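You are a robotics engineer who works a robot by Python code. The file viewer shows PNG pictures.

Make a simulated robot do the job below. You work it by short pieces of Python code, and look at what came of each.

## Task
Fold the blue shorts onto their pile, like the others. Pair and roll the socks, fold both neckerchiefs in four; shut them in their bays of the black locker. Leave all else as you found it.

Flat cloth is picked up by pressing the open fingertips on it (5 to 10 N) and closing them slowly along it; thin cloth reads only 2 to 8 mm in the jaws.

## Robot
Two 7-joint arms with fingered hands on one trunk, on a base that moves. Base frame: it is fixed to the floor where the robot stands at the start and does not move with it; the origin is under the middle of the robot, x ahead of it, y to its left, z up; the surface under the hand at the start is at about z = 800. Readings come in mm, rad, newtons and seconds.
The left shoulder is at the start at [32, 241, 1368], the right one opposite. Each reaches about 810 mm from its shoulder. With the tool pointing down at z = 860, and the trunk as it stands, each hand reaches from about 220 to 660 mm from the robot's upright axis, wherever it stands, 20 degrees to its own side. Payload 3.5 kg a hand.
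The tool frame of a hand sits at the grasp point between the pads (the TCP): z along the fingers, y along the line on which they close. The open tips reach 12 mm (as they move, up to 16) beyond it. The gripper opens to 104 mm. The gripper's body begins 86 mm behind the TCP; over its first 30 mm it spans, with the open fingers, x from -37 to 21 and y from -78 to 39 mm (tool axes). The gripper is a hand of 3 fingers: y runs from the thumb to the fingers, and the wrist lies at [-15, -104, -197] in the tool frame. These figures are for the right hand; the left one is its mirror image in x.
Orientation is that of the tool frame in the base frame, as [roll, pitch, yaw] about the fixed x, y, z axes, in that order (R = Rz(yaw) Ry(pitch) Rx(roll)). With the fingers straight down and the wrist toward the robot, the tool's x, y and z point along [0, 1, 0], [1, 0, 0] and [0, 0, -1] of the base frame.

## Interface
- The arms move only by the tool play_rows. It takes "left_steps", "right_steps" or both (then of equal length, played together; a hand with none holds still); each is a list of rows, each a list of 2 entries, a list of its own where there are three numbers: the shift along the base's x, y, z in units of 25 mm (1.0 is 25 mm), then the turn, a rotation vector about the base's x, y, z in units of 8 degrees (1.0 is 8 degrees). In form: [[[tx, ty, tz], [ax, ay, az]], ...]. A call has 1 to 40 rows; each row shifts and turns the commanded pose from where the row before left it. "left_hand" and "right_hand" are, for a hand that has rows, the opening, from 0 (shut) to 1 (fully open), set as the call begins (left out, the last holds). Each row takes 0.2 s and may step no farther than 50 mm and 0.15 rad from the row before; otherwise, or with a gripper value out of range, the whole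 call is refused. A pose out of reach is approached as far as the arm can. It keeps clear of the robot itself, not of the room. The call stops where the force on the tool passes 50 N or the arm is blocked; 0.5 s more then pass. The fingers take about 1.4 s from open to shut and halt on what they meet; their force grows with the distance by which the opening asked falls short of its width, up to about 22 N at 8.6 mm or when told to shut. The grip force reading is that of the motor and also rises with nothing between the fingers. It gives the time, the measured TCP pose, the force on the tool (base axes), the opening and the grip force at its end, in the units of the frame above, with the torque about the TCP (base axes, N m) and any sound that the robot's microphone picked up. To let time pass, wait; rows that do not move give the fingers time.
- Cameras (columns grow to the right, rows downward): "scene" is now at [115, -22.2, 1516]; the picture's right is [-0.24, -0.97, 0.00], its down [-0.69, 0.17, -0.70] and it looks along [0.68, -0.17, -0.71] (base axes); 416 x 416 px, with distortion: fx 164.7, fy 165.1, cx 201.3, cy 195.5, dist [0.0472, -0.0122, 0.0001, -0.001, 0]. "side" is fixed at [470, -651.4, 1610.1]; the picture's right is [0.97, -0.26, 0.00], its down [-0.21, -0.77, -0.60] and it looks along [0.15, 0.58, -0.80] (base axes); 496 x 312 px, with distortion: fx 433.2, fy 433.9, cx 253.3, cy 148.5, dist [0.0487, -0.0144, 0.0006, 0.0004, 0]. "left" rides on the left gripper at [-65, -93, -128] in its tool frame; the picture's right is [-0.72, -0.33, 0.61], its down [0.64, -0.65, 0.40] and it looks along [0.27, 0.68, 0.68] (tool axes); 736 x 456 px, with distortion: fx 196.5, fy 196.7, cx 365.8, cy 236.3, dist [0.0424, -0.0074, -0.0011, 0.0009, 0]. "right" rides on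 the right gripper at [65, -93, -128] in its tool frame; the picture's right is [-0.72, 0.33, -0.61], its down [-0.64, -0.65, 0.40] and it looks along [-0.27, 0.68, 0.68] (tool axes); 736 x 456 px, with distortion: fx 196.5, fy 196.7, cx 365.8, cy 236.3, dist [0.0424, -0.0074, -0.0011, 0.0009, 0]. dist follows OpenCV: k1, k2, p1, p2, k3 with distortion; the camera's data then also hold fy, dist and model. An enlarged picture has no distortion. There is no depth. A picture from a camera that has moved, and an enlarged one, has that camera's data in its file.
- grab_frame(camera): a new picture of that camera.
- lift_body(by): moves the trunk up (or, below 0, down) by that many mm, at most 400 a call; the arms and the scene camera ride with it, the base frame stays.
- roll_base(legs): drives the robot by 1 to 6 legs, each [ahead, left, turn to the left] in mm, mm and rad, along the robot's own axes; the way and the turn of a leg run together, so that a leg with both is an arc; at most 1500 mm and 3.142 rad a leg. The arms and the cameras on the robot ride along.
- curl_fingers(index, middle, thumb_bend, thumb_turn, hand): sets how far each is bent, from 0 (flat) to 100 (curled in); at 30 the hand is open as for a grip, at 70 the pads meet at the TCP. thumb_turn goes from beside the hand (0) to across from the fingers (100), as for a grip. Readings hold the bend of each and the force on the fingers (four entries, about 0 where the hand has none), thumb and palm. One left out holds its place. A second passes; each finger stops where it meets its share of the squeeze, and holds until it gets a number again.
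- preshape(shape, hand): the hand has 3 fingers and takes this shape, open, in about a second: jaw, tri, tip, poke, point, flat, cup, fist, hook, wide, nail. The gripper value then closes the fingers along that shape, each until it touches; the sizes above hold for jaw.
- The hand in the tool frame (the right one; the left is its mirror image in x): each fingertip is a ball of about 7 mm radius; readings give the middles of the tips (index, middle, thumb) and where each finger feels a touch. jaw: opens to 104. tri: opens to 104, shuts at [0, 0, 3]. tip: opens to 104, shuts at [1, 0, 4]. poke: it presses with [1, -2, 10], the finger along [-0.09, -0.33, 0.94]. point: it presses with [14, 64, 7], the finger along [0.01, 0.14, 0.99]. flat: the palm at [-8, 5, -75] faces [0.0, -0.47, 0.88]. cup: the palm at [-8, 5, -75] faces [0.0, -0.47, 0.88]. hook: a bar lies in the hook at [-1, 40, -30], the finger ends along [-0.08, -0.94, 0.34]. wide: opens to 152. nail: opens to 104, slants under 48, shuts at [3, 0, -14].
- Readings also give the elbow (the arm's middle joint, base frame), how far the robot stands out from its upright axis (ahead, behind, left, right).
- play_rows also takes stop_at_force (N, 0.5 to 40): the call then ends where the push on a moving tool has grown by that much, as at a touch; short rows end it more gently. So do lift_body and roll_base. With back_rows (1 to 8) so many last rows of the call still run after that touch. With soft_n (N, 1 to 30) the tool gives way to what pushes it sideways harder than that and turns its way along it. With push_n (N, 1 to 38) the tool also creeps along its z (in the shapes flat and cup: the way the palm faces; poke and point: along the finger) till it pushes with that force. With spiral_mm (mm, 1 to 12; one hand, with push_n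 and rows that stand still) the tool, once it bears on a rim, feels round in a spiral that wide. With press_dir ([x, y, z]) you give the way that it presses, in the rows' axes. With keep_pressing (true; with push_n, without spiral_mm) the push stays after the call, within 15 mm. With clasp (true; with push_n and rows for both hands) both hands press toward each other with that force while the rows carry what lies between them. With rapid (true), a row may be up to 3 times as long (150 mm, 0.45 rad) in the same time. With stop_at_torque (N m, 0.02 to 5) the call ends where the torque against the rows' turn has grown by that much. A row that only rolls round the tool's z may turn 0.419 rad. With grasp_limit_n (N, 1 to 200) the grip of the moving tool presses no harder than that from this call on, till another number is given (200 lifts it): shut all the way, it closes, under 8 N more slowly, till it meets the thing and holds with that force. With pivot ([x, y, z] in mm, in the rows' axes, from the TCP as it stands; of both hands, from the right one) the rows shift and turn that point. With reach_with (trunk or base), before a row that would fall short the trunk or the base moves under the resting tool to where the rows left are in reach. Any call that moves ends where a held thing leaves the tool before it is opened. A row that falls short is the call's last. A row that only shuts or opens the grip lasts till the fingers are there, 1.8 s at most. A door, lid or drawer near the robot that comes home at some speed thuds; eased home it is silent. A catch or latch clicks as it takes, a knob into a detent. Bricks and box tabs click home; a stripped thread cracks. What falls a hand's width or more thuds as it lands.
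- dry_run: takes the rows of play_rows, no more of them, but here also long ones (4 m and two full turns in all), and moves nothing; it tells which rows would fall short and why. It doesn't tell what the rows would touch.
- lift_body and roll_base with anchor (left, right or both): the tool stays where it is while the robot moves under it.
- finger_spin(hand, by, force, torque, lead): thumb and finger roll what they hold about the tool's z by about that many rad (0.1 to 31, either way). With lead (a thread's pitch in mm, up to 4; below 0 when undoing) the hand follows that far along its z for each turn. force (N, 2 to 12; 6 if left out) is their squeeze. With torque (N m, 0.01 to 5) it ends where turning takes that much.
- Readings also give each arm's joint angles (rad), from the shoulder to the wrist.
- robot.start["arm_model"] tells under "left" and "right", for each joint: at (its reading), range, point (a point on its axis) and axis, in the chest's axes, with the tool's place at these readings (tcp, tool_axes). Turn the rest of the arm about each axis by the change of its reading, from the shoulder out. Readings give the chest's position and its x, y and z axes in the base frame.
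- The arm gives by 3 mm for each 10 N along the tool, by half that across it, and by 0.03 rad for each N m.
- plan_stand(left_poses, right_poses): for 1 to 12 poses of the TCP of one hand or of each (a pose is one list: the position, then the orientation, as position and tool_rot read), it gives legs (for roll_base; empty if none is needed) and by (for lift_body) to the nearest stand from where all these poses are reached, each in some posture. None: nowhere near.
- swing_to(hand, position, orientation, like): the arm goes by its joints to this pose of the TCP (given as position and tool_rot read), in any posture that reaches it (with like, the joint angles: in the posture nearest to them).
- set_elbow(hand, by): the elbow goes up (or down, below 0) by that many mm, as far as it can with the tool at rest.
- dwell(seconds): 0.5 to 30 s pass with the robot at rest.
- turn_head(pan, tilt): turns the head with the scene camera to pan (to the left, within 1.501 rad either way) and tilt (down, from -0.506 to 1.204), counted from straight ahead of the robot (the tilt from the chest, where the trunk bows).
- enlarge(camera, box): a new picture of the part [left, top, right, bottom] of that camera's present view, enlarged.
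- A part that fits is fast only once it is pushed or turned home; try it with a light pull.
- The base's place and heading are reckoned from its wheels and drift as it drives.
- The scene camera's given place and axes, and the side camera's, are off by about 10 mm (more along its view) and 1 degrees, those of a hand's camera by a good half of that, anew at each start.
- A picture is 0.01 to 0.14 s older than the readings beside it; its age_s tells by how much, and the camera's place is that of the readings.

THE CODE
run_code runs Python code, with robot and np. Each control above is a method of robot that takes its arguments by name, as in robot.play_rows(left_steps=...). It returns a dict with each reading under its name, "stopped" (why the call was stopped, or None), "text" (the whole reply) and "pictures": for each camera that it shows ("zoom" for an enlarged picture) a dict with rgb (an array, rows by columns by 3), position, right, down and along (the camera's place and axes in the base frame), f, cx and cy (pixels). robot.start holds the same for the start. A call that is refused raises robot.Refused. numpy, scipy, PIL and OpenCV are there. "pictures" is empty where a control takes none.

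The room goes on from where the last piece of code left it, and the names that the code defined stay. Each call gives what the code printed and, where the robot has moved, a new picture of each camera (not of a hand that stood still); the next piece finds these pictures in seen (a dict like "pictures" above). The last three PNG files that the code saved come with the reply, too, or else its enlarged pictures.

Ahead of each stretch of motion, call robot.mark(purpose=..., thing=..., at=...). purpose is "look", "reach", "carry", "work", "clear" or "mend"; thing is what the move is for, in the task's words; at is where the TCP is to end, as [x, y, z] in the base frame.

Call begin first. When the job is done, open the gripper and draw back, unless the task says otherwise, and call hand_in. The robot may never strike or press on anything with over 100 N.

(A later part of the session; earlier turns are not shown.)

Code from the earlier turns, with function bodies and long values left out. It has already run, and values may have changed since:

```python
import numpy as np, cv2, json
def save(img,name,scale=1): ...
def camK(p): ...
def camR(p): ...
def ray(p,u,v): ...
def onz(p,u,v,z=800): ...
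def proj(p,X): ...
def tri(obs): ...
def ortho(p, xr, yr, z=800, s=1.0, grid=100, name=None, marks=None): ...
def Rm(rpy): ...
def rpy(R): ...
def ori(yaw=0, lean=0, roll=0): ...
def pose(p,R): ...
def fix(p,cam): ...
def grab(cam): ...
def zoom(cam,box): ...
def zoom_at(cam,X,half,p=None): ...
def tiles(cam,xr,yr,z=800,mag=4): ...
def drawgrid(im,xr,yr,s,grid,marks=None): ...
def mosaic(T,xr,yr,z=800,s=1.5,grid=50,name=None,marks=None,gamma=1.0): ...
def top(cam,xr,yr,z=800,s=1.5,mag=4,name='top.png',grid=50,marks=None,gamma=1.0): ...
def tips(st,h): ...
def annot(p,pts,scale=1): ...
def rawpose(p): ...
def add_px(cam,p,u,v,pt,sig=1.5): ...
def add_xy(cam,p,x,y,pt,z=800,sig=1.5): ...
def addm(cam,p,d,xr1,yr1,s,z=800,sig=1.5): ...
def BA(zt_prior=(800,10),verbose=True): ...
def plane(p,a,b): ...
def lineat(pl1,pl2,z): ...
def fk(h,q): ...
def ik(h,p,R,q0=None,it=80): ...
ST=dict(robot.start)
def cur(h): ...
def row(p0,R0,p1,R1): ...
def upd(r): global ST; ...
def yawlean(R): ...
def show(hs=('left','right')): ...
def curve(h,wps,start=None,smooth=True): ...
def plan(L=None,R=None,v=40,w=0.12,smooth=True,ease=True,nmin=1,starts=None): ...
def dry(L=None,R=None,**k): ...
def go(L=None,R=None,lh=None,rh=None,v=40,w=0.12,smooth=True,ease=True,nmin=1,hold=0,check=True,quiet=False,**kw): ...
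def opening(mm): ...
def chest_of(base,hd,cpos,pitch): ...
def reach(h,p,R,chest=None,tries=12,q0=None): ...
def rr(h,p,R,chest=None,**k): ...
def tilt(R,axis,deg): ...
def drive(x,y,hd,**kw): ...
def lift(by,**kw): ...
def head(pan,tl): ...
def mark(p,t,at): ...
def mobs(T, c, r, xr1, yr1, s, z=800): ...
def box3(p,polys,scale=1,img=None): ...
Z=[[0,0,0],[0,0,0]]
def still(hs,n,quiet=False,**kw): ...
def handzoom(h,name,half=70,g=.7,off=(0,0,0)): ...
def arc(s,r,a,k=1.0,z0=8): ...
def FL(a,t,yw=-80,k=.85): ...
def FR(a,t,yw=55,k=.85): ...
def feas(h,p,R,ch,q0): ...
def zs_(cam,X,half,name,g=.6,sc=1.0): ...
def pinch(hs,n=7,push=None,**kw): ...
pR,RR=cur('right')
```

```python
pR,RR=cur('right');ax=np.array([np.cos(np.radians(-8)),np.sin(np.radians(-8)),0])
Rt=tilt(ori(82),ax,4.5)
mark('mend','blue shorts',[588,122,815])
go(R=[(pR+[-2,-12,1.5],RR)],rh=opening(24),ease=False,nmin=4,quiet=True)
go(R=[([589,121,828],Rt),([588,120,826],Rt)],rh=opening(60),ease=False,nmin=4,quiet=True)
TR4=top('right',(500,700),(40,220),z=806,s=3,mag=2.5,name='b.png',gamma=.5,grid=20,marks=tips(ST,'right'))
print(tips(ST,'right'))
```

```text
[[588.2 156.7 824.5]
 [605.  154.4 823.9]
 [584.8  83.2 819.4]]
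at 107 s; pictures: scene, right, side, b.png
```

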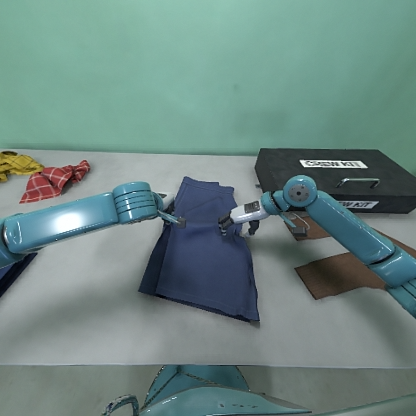

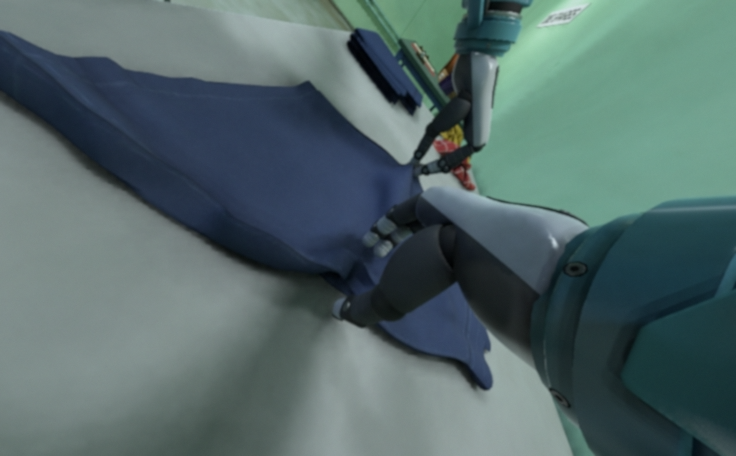

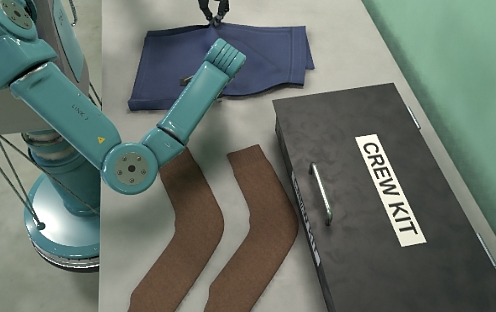

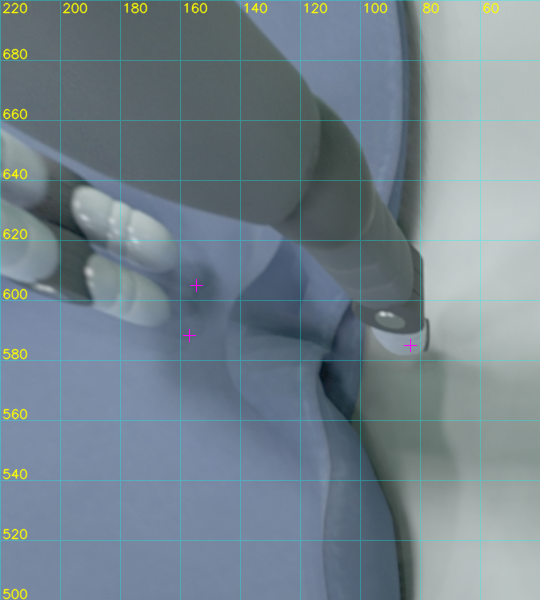

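```python
pR,RR=cur('right')
go(R=[(pR+[0,3,-9],RR)],v=8,ease=False,quiet=True)
still(['right'],4,push_n=7)
print(tips(ST,'right'),ST['right_ft_torque'])
mark('work','blue shorts',pR+[3,22,-10])
r=upd(robot.play_rows(right_steps=[[[0.012,0.085,0],[0,0,0]]]*9+[Z]*2,right_hand=0,grasp_limit_n=7,push_n=7))
still(['right'],2,right_hand=0,grasp_limit_n=200,push_n=4)
print(ST['right_fingertips'])
z2=zs_('right',cur('right')[0],60,'b.png',g=.45,sc=1.2)
```

```text
t 108.2 stopped: None base [123.2, 243.3, 0.057] chest [186.2, 250.5, 1148.3]
right [590.  124.1 814.6] yaw 82 z [0.01, 0.07, -1.0] F [-1.1, -0.3, 8.3] w 61.1 gf 0.0 ff [0.1, 0.0, 0.0, 0.0, 7.8, 0.0] q [0.705, 0.703, -0.625, 1.854, 1.337, -1.274, -0.698]
["right joints allow a turn about the tool's z of: [2.269, -2.793]"]
[[588.8 161.2 813.7]
 [605.5 158.9 813.1]
 [584.6  85.9 808.3]] [-0.32, 0.08, 0.0]
t 111.8 stopped: None base [123.3, 243.3, 0.057] chest [186.4, 250.4, 1148.3]
right [593.5 144.5 816.8] yaw 82 z [0.02, 0.08, -1.0] F [1.4, 1.9, 5.6] w 0.0 gf 21.7 ff [0.1, 0.1, 0.0, 0.0, 0.0, 0.0] q [0.728, 0.656, -0.649, 1.843, 1.306, -1.271, -0.67]
["right joints allow a turn about the tool's z of: [2.269, -2.793]"]
[[7.2, 4.6, 3.9], [-11.0, 1.3, 4.8], [1.9, -14.5, 3.2]]
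at 112 s; pictures: scene, right, side, b.png
```

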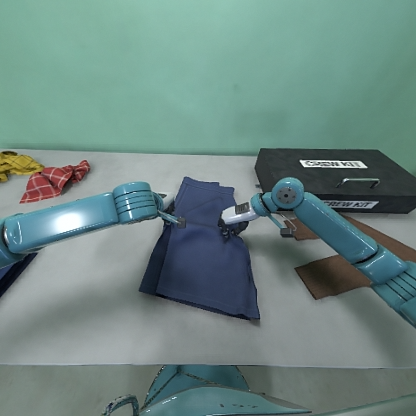

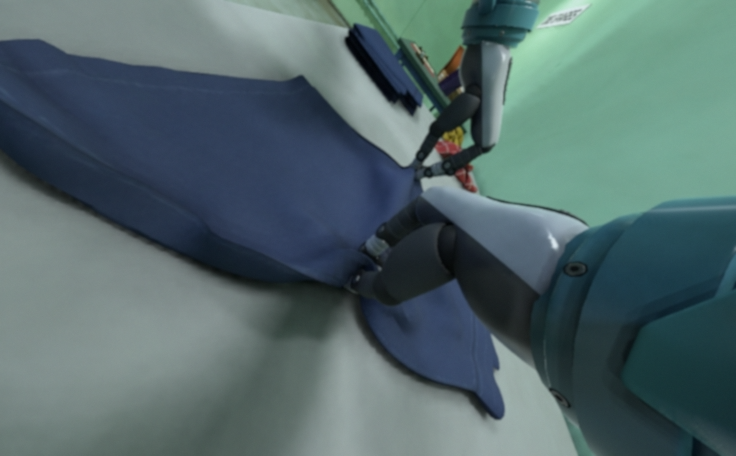

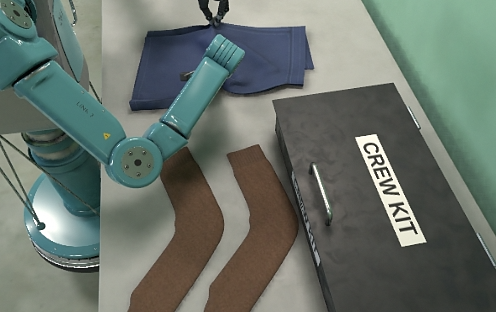

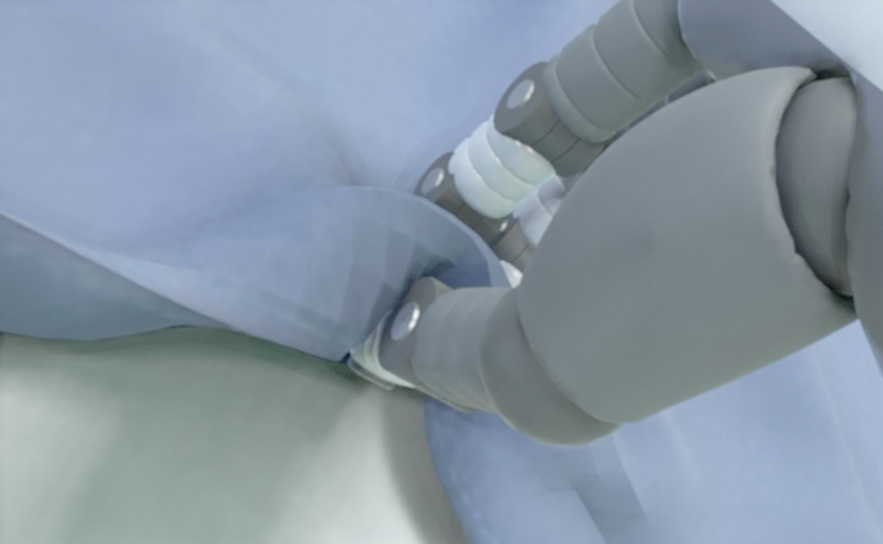

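```python
pL,RL=cur('left');pR,RR=cur('right')
mark('carry','blue shorts',[605,137,900])
go(L=[([618,339,875],RL),([612,341,900],ori(-10))],R=[([596,141,855],RR),([600,138,900],ori(80))],v=18)
z3=zs_('side',[600,140,850],70,'c.png',g=.55,sc=2)
z2=zs_('right',cur('right')[0]+[0,0,-30],110,'b.png',g=.45,sc=1.2)
```

```text
t 113.9 stopped: None base [123.2, 243.3, 0.057] chest [186.8, 250.4, 1148.2]
left [610.4 338.7 900.2] yaw -10 z [-0.0, -0.01, -1.0] F [0.3, -5.1, 0.1] w 0.0 gf 21.8 ff [0.0, 0.1, 0.0, 0.0, 0.1, 0.1] q [1.339, 0.541, -1.283, 2.082, 0.691, -1.546, 1.169]
right [596.7 137.1 897.8] yaw 80 z [-0.01, -0.0, -1.0] F [0.7, 3.8, -1.2] w 0.0 gf 22.3 ff [0.0, 0.0, 0.0, 0.0, 0.0, 0.0] q [0.929, 0.658, -0.639, 1.922, 1.344, -1.48, -0.442]
["left joints allow a turn about the tool's z of: [3.84, -1.92]", "right joints allow a turn about the tool's z of: [1.571, -2.793]"]
at 114 s; pictures: scene, right, left, side, c.png, b.png
```

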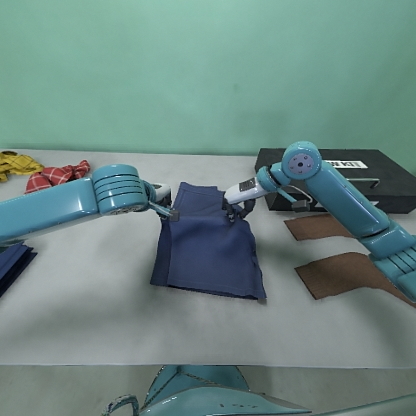

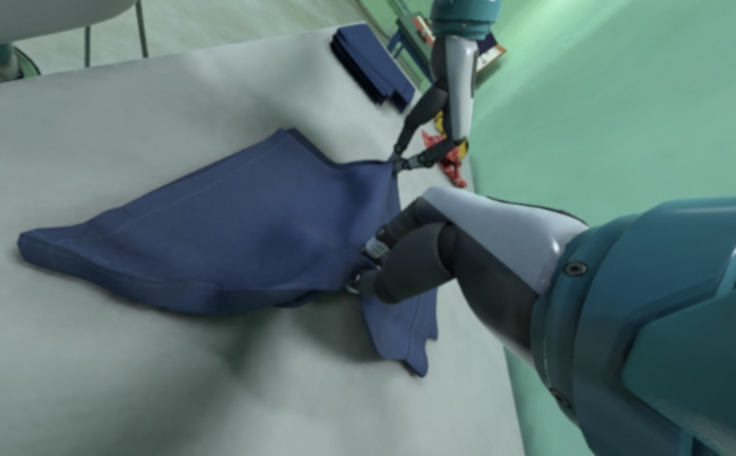

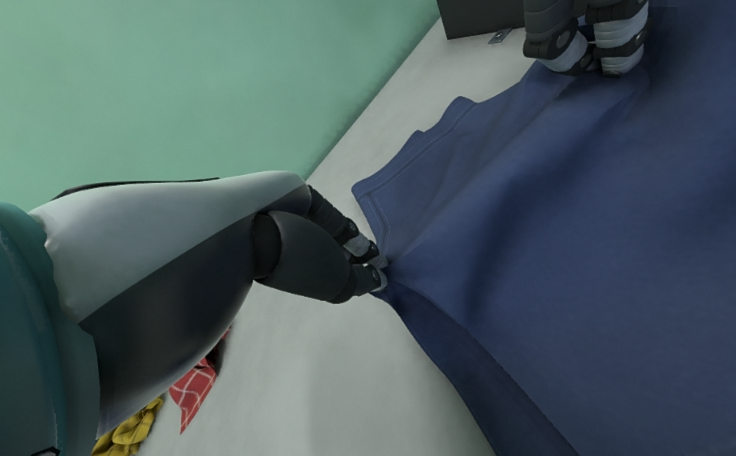

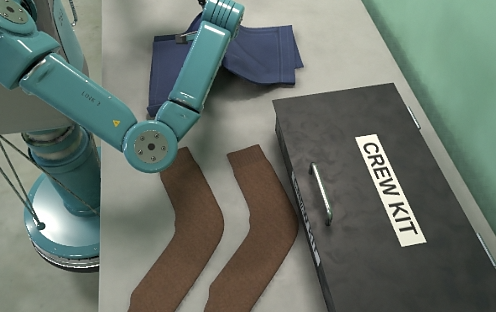

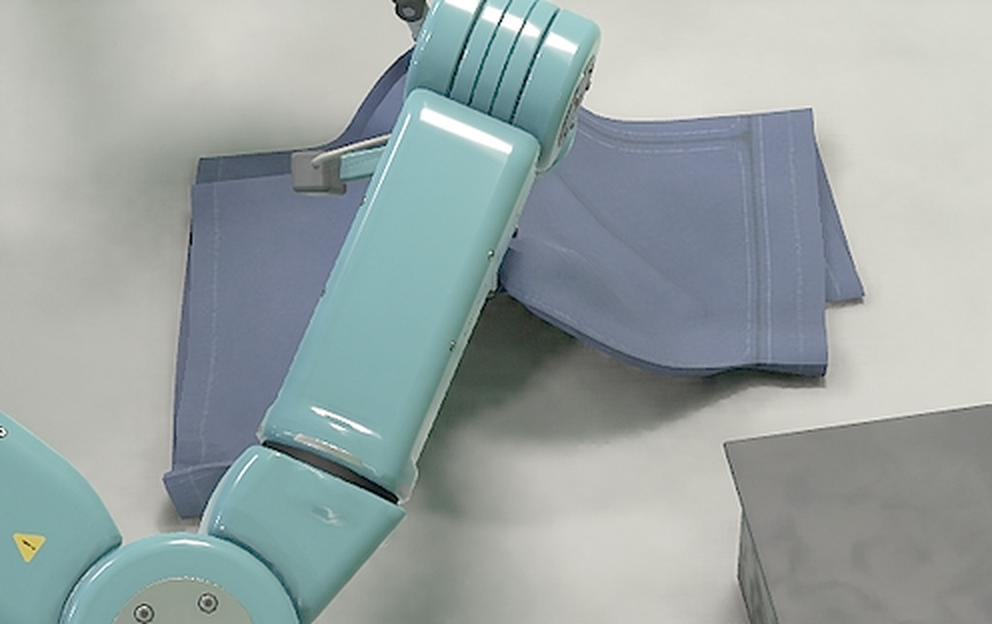

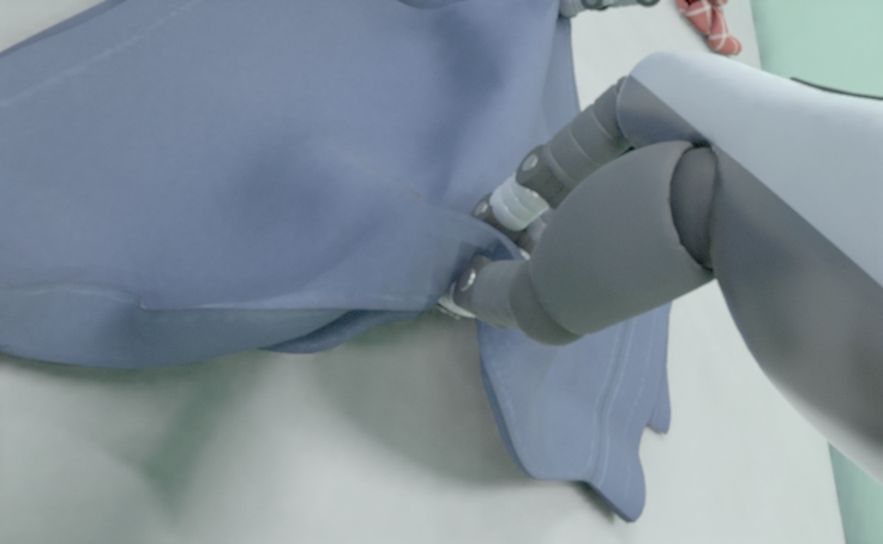

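```python
mark('carry','blue shorts',[605,140,1170])
go(L=[([606,337,915],ori(-10))],R=[([600,140,915],ori(80))],v=12,ease=False,quiet=True)
lift(255)
show()
z3=zs_('side',[600,240,1040],110,'c.png',g=.55,sc=2)
z1=zs_('scene',[600,240,1040],75,'a.png',g=.55,sc=2)
```

```text
chest [130.9, 246.9, 1404.1] [[0.9979, 0.0598, -0.0238], [-0.0598, 0.9982, 0.0001], [0.0238, 0.0013, 0.9997]] [-498.0, 256.0] out [538.0, 240.0, 398.0, 463.0]
t 118.7 stopped: None base [123.3, 243.3, 0.057] chest [130.9, 246.9, 1404.1]
left [ 607.   337.5 1168.3] yaw -10 z [-0.01, 0.0, -1.0] F [0.4, -2.6, -1.2] w 0.0 gf 22.0 ff [0.0, 0.0, 0.1, 0.1, 0.1, 0.1] q [0.984, 0.374, -0.944, 1.871, 0.571, -1.632, 0.815]
right [ 601.3  138.5 1166.2] yaw 80 z [0.01, -0.0, -1.0] F [0.1, 3.0, -0.9] w 0.0 gf 22.5 ff [0.1, 0.1, 0.0, 0.0, 0.0, 0.0] q [0.922, 0.562, -0.682, 1.658, 1.354, -1.485, -0.567]
at 119 s; pictures: scene, right, left, side, c.png, a.png
```

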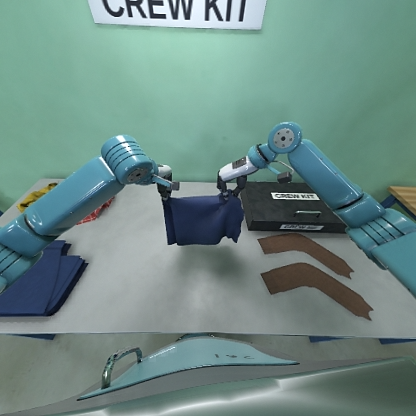

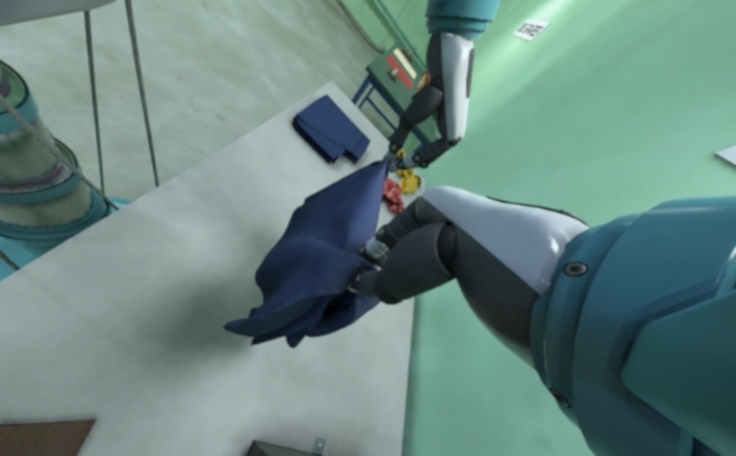

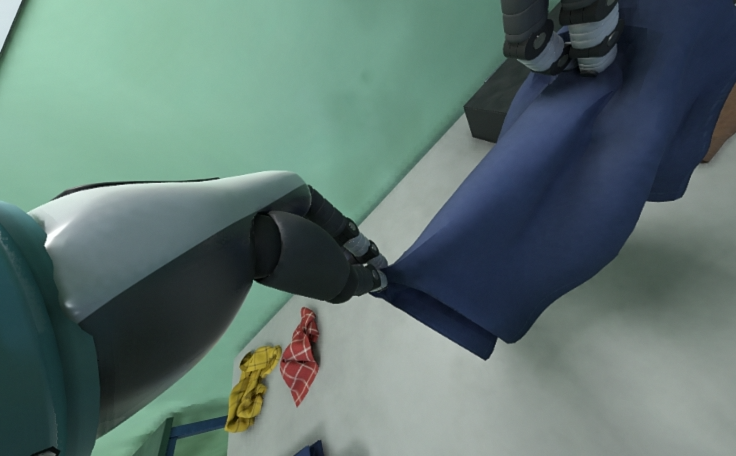

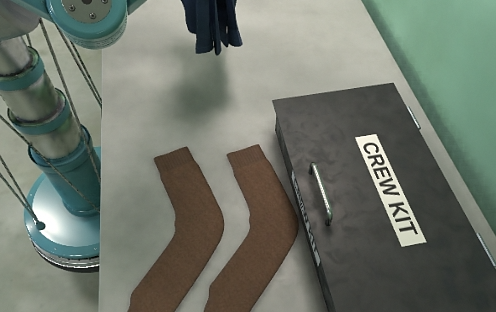

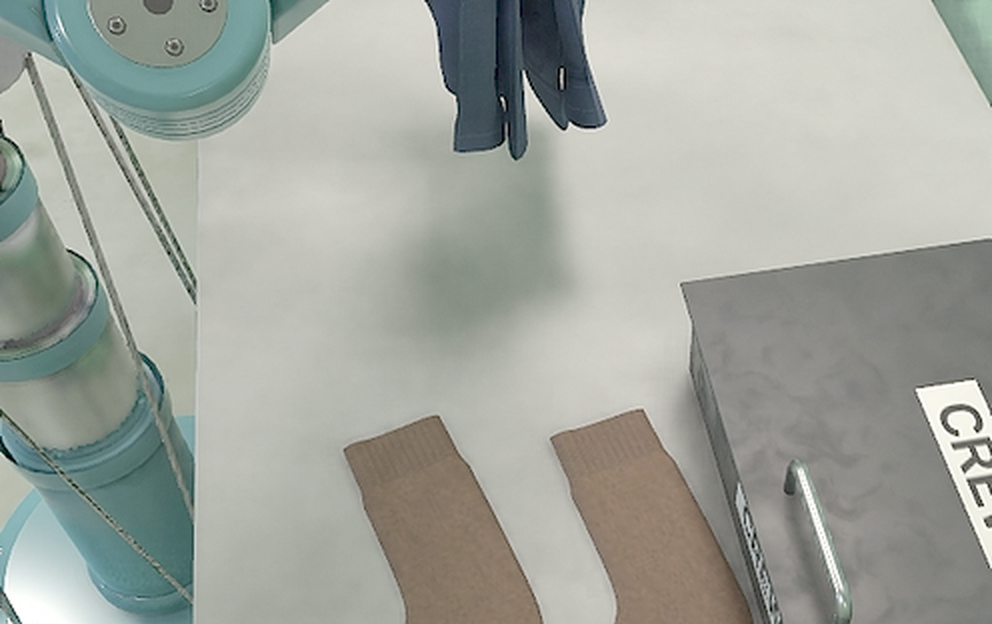

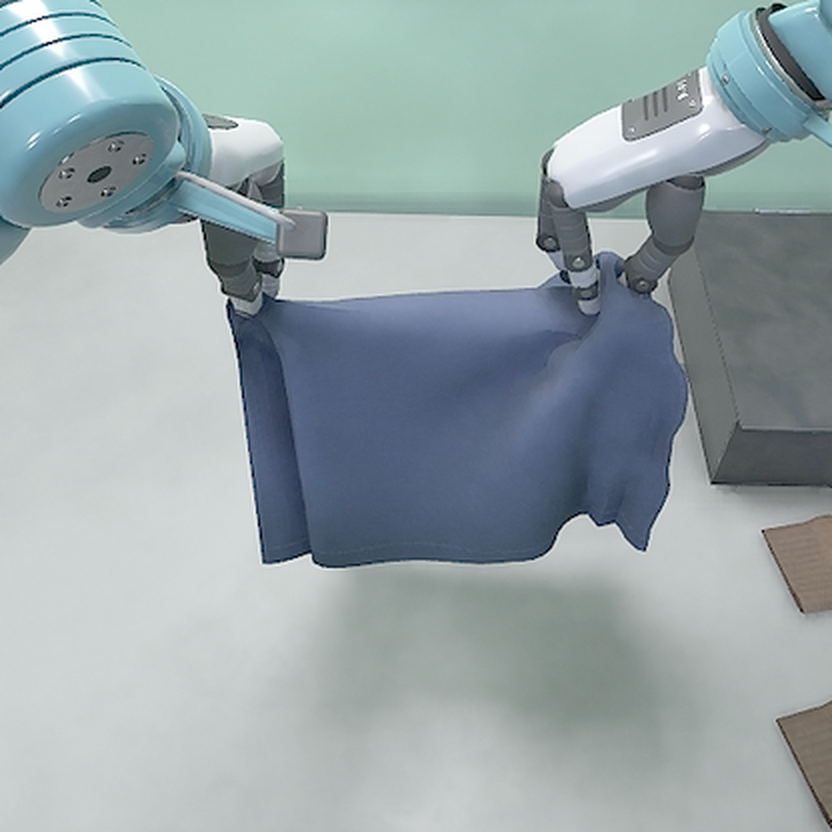

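```python
mark('carry','blue shorts',[520,820,1168])
drive(45,905,0)
show()
T5=top('scene',(280,800),(620,1180),z=846,s=1.6,mag=3,name='a.png',gamma=.6)
```

```text
leg [-59.42, 663.75, -0.06] took 4.6
t 123.3 stopped: None base [41.8, 887.6, 0.008] chest [49.4, 887.4, 1402.9]
left [ 530.4  952.7 1169.2] yaw -13 z [-0.0, 0.0, -1.0] F [-0.4, -1.6, -1.3] w 0.0 gf 22.1 ff [0.0, 0.0, 0.0, 0.0, 0.0, 0.1] q [0.986, 0.374, -0.946, 1.871, 0.571, -1.632, 0.817]
right [ 513.7  755.2 1167.8] yaw 77 z [-0.0, -0.01, -1.0] F [-0.8, 3.3, -2.5] w 0.0 gf 21.9 ff [0.0, 0.0, 0.0, 0.0, 0.1, 0.0] q [0.927, 0.559, -0.686, 1.649, 1.358, -1.494, -0.565]
at 124 s; pictures: scene, right, left, side, a.png
```

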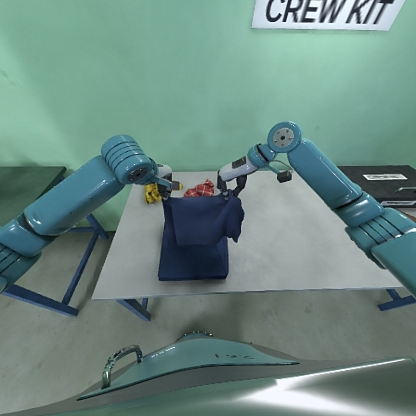

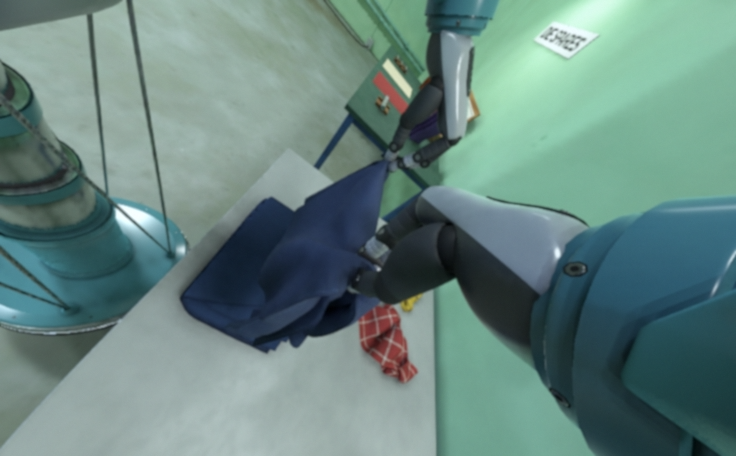

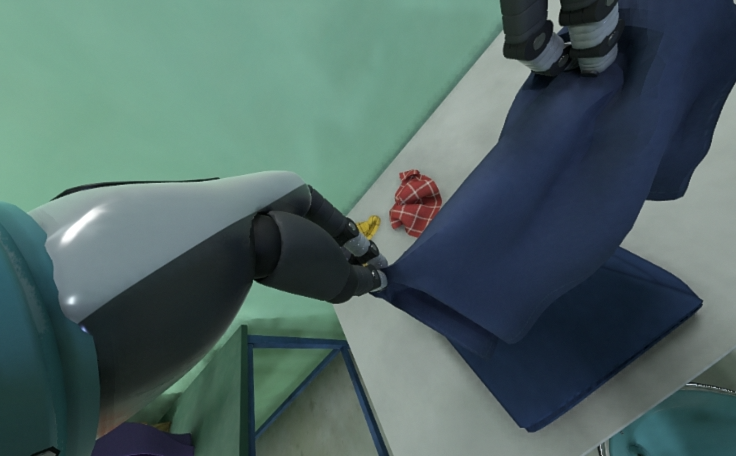

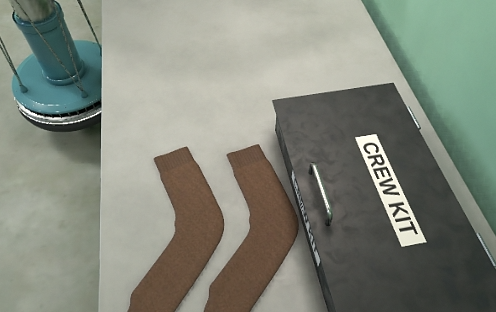

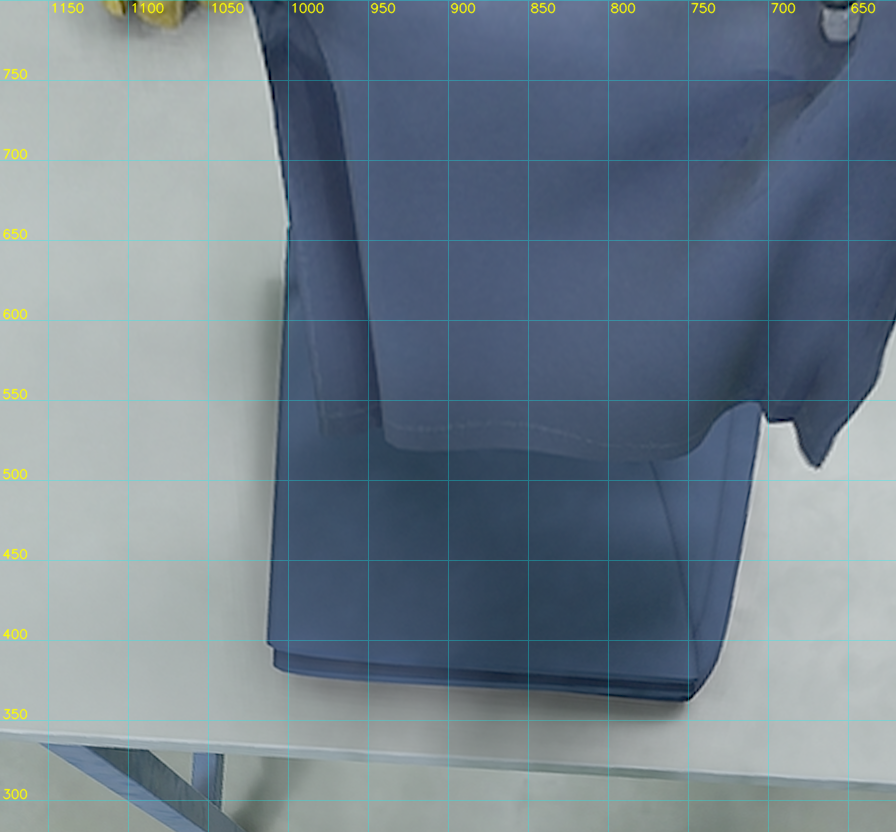

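```python
th=np.radians(-3.2);ex=np.array([np.cos(th),np.sin(th),0]);ey=np.array([-ex[1],ex[0],0])
G0=np.array([402,1003,0.])
def LP(s,z,lean,yl=-15): return (G0+s*ex+[0,0,z],tilt(ori(yl),ey,-lean))
def RP(s,z,lean,sp=197): return (G0+s*ex-sp*ey+[0,0,z],tilt(ori(82),ey,-lean))
L1=[LP(300,1150,5)];R1=[RP(300,1150,5)]
L2=[LP(255,1112,8),LP(170,1035,12),LP(85,950,16,-20),LP(25,892,20,-25),LP(0,876,20,-25)]
R2=[RP(255,1112,10),RP(170,1035,18),RP(85,950,26),RP(25,895,32),RP(0,880,35)]
dry(L=L1+L2,R=R1+R2,v=22)
print(L2[-1][1][:,2],R2[-1][1][:,2])
```

```text
29 rows: right hand would fall short: row 6, 7, 8 (row 6: the arm is stretched; short by 4.0 mm and 0.0 rad; another posture of the arm reaches the last pose; with reach_with the robot looks for a place from which the rows are in reach)
[ 0.3 -0.  -0.9] [ 0.6 -0.  -0.8]
at 125 s; pictures: scene, side
```

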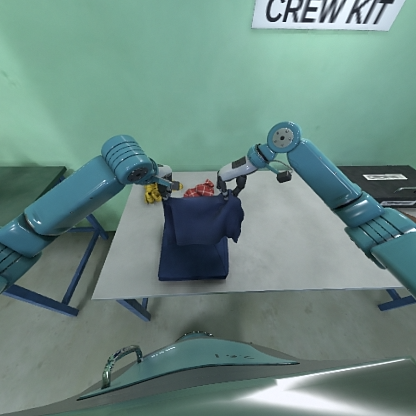

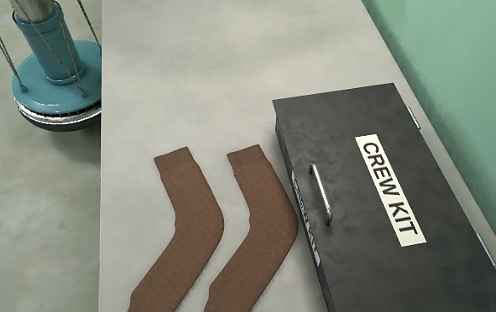

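```python
L1=[LP(290,1152,8)];R1=[RP(290,1152,15)]
mark('carry','blue shorts',L2[-1][0])
go(L=L1,R=R1,v=20,hold=2,quiet=True)
L2=[LP(250,1112,10),LP(165,1035,12)];R2=[RP(250,1112,17),RP(165,1035,22)]
go(L=L2,R=R2,v=16)
z1=zs_('scene',[580,880,920],70,'a.png',g=.55,sc=2)
z2=zs_('right',[580,850,900],120,'b.png',g=.5,sc=1.2)
```

```text
t 130.4 stopped: None base [41.8, 887.8, 0.008] chest [49.4, 887.3, 1402.6]
left [ 567.5  994.  1035.1] yaw -15 z [0.21, -0.01, -0.98] F [0.7, -2.3, -0.5] w 0.0 gf 21.8 ff [0.0, 0.1, 0.1, 0.0, 0.0, 0.0] q [0.67, 0.485, -0.977, 1.717, 0.204, -1.065, 0.766]
right [ 556.2  799.5 1034.2] yaw 82 z [0.37, -0.01, -0.93] F [0.6, 1.9, -0.6] w 0.0 gf 21.7 ff [0.0, 0.0, 0.1, 0.1, 0.0, 0.0] q [0.679, 0.461, -0.798, 1.552, 1.007, -1.002, -0.915]
["left joints allow a turn about the tool's z of: [2.269, -2.443]", "right joints allow a turn about the tool's z of: [1.396, -2.793]"]
at 131 s; pictures: scene, right, left, side, a.png, b.png
```

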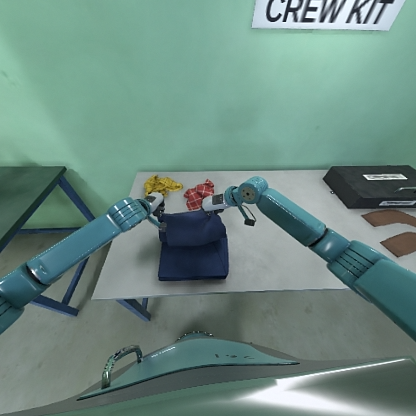

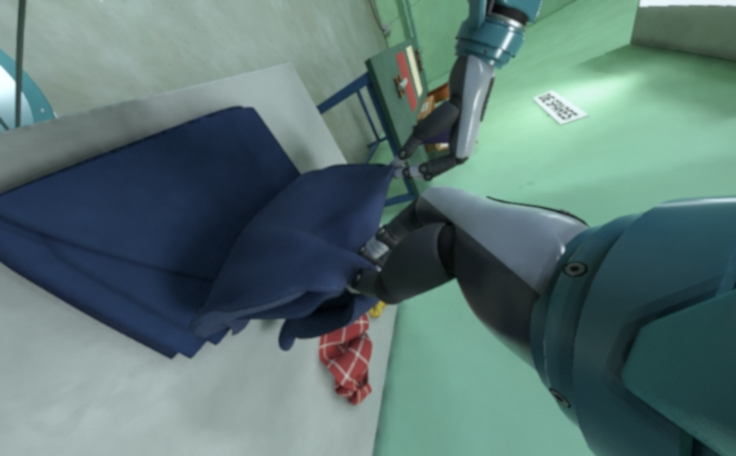

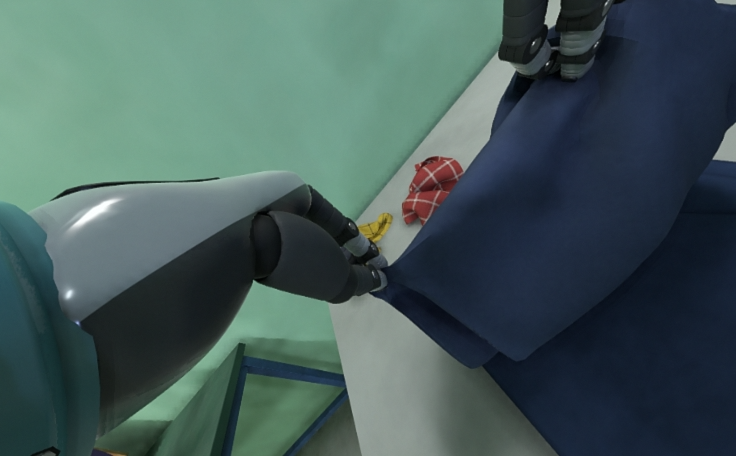

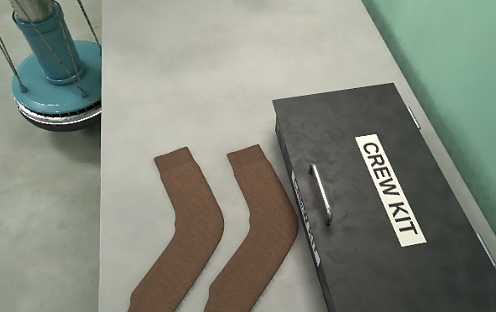

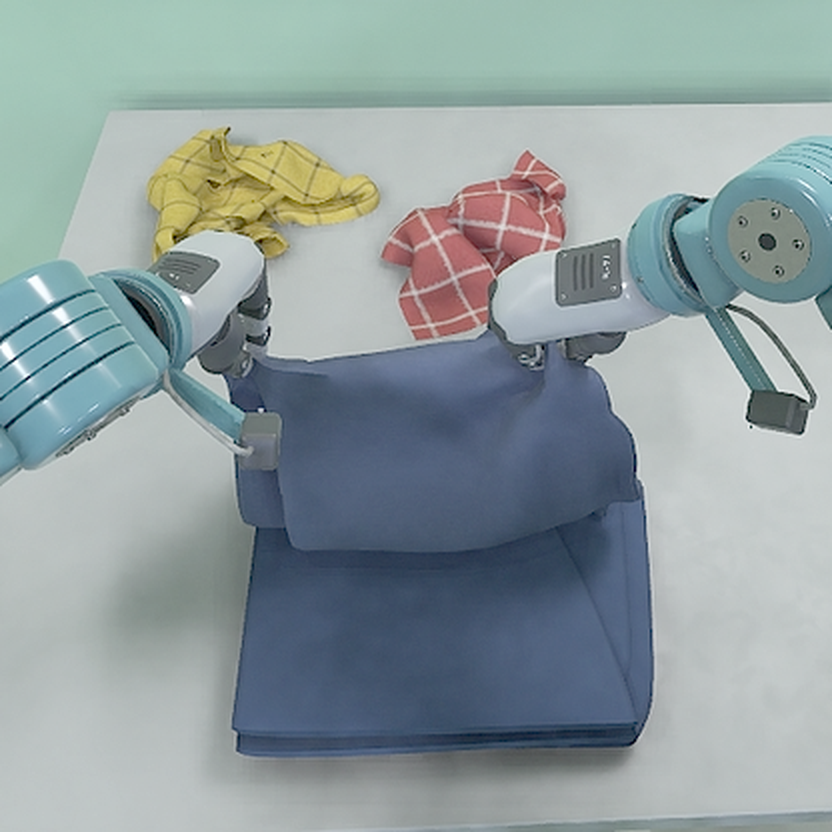

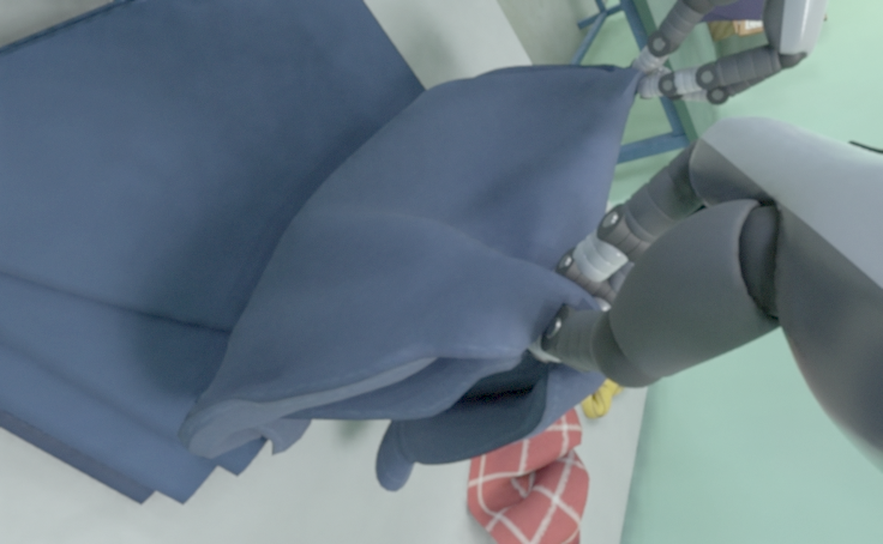

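```python
L3=[LP(85,955,16,-20),LP(25,895,20,-25),LP(-2,878,20,-25)]
R3=[RP(85,955,27),RP(25,898,32),RP(-2,882,35)]
go(L=L3,R=R3,v=16)
T5=top('scene',(300,800),(620,1120),z=858,s=1.8,mag=3,name='a.png',gamma=.55)
z2=zs_('right',[480,830,860],130,'b.png',g=.5,sc=1.2)
z3=zs_('left',[480,900,860],150,'c.png',g=.5,sc=1.2)
```

```text
t 134.5 stopped: None base [41.8, 887.8, 0.008] chest [49.0, 887.4, 1403.0]
left [ 399.5 1002.8  880. ] yaw -27 z [0.34, -0.02, -0.94] F [0.9, -3.6, 2.6] w 0.0 gf 21.8 ff [0.0, 0.0, 0.0, 0.0, 0.1, 0.0] q [0.079, 0.583, -1.021, 1.747, -0.609, -0.653, 1.098]
right [390.8 803.5 883.2] yaw 83 z [0.58, -0.03, -0.82] F [-0.6, 4.3, 1.0] w 0.0 gf 21.8 ff [0.0, 0.0, 0.0, 0.0, 0.0, 0.0] q [0.009, 0.517, -0.817, 1.756, 0.33, -0.468, -0.812]
["left joints allow a turn about the tool's z of: [1.571, -1.222]", "right joints allow a turn about the tool's z of: [0.873, -4.014]"]
at 135 s; pictures: scene, right, left, side, a.png, b.png, c.png
```

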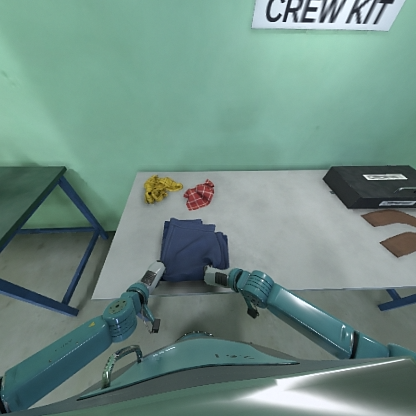

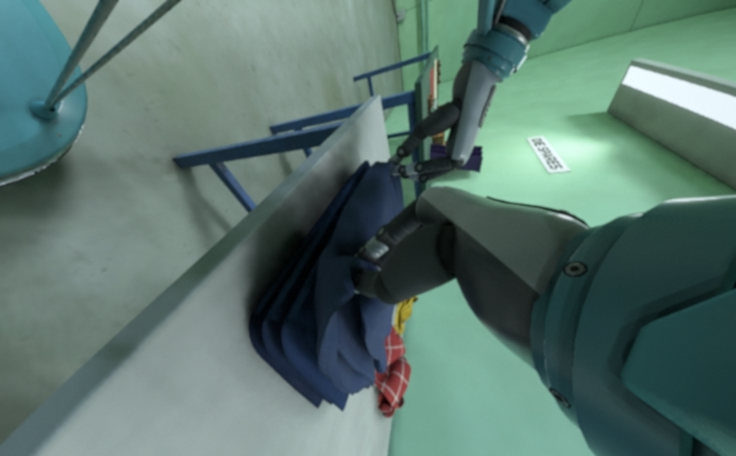

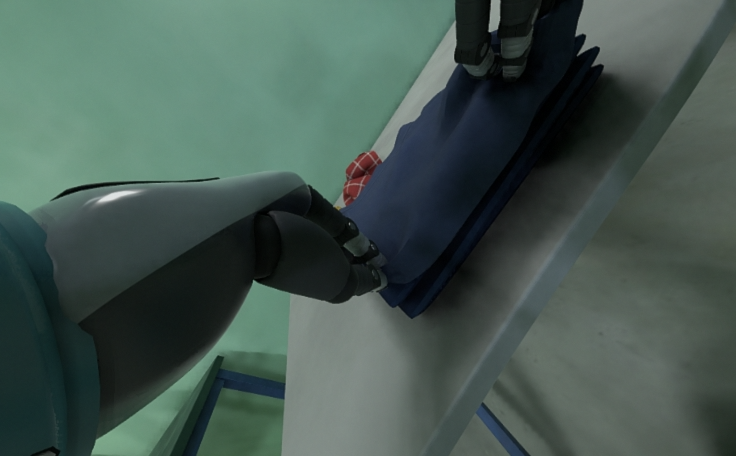

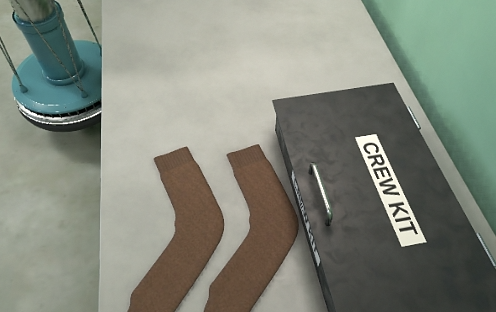

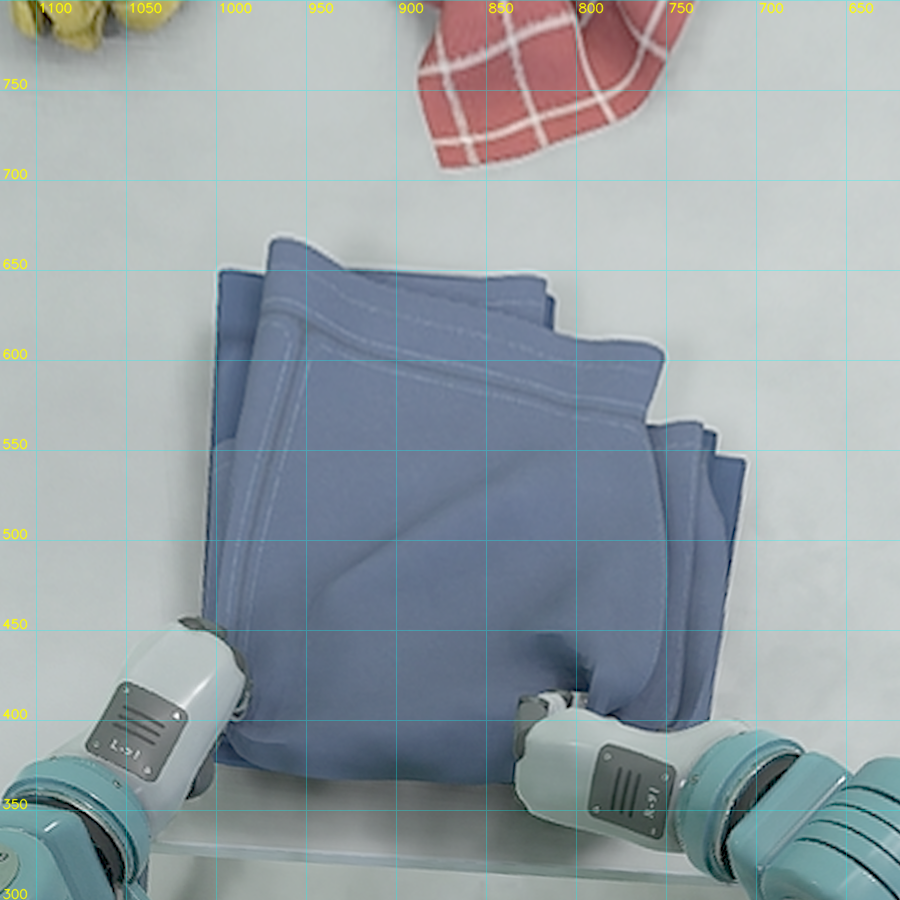

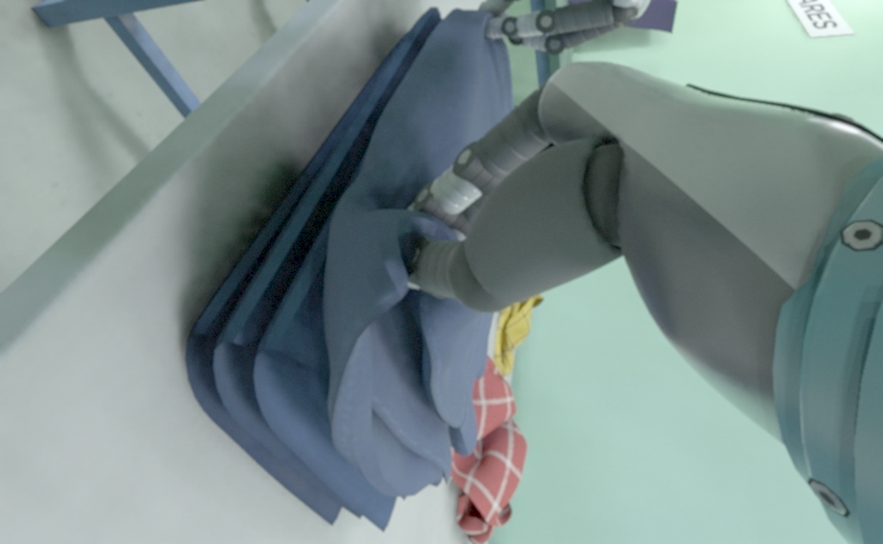

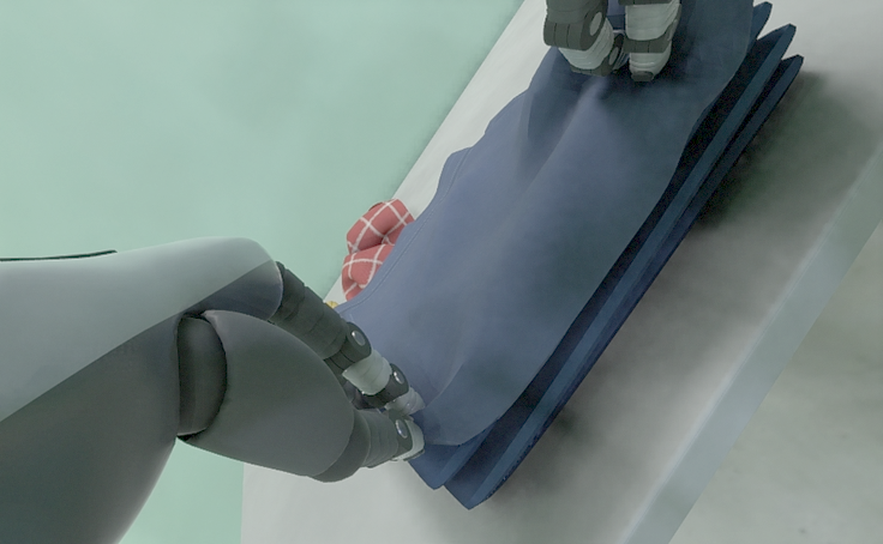

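```python
pR,RR=cur('right')
mark('work','blue shorts',pR-50*ey+[4,0,-4])
still(['right'],1,grasp_limit_n=2,right_hand=0,quiet=True)
go(R=[(pR-30*ey+[3,0,-3],RR)],v=6,ease=False,stop_at_force=5)
show(['left'])
z2=zs_('right',cur('right')[0],100,'b.png',g=.5,sc=1.2)
```

```text
t 137.1 stopped: stopped in row 5 (right hand): the force on the tool changed by as much as was asked; the commanded pose now lies on the row's line, as far along as the tool got base [41.8, 887.8, 0.008] chest [49.0, 887.2, 1403.0]
right [389.9 785.6 880.6] yaw 83 z [0.58, -0.03, -0.82] F [-0.8, 2.8, -0.4] w 0.0 gf 1.5 ff [0.1, 0.1, 0.0, 0.0, 0.0, 0.0] q [0.016, 0.576, -0.827, 1.754, 0.377, -0.421, -0.812]
["right joints allow a turn about the tool's z of: [0.873, -4.014]", "stopped in row 5 (right hand): the force on the tool changed by as much as was asked; the commanded pose now lies on the row's line, as far along as the tool got"]
t 137.1 stopped: stopped in row 5 (right hand): the force on the tool changed by as much as was asked; the commanded pose now lies on the row's line, as far along as the tool got base [41.8, 887.8, 0.008] chest [49.0, 887.2, 1403.0]
left [398.2 999.3 881.2] yaw -27 z [0.34, -0.03, -0.94] F [0.5, -2.8, 0.5] w 0.0 gf 22.3 ff [0.1, 0.1, 0.0, 0.0, 0.0, 0.0] q [0.075, 0.581, -1.019, 1.751, -0.611, -0.649, 1.1]
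["right joints allow a turn about the tool's z of: [0.873, -4.014]", "stopped in row 5 (right hand): the force on the tool changed by as much as was asked; the commanded pose now lies on the row's line, as far along as the tool got"]
at 137 s; pictures: scene, right, left, side, b.png
```

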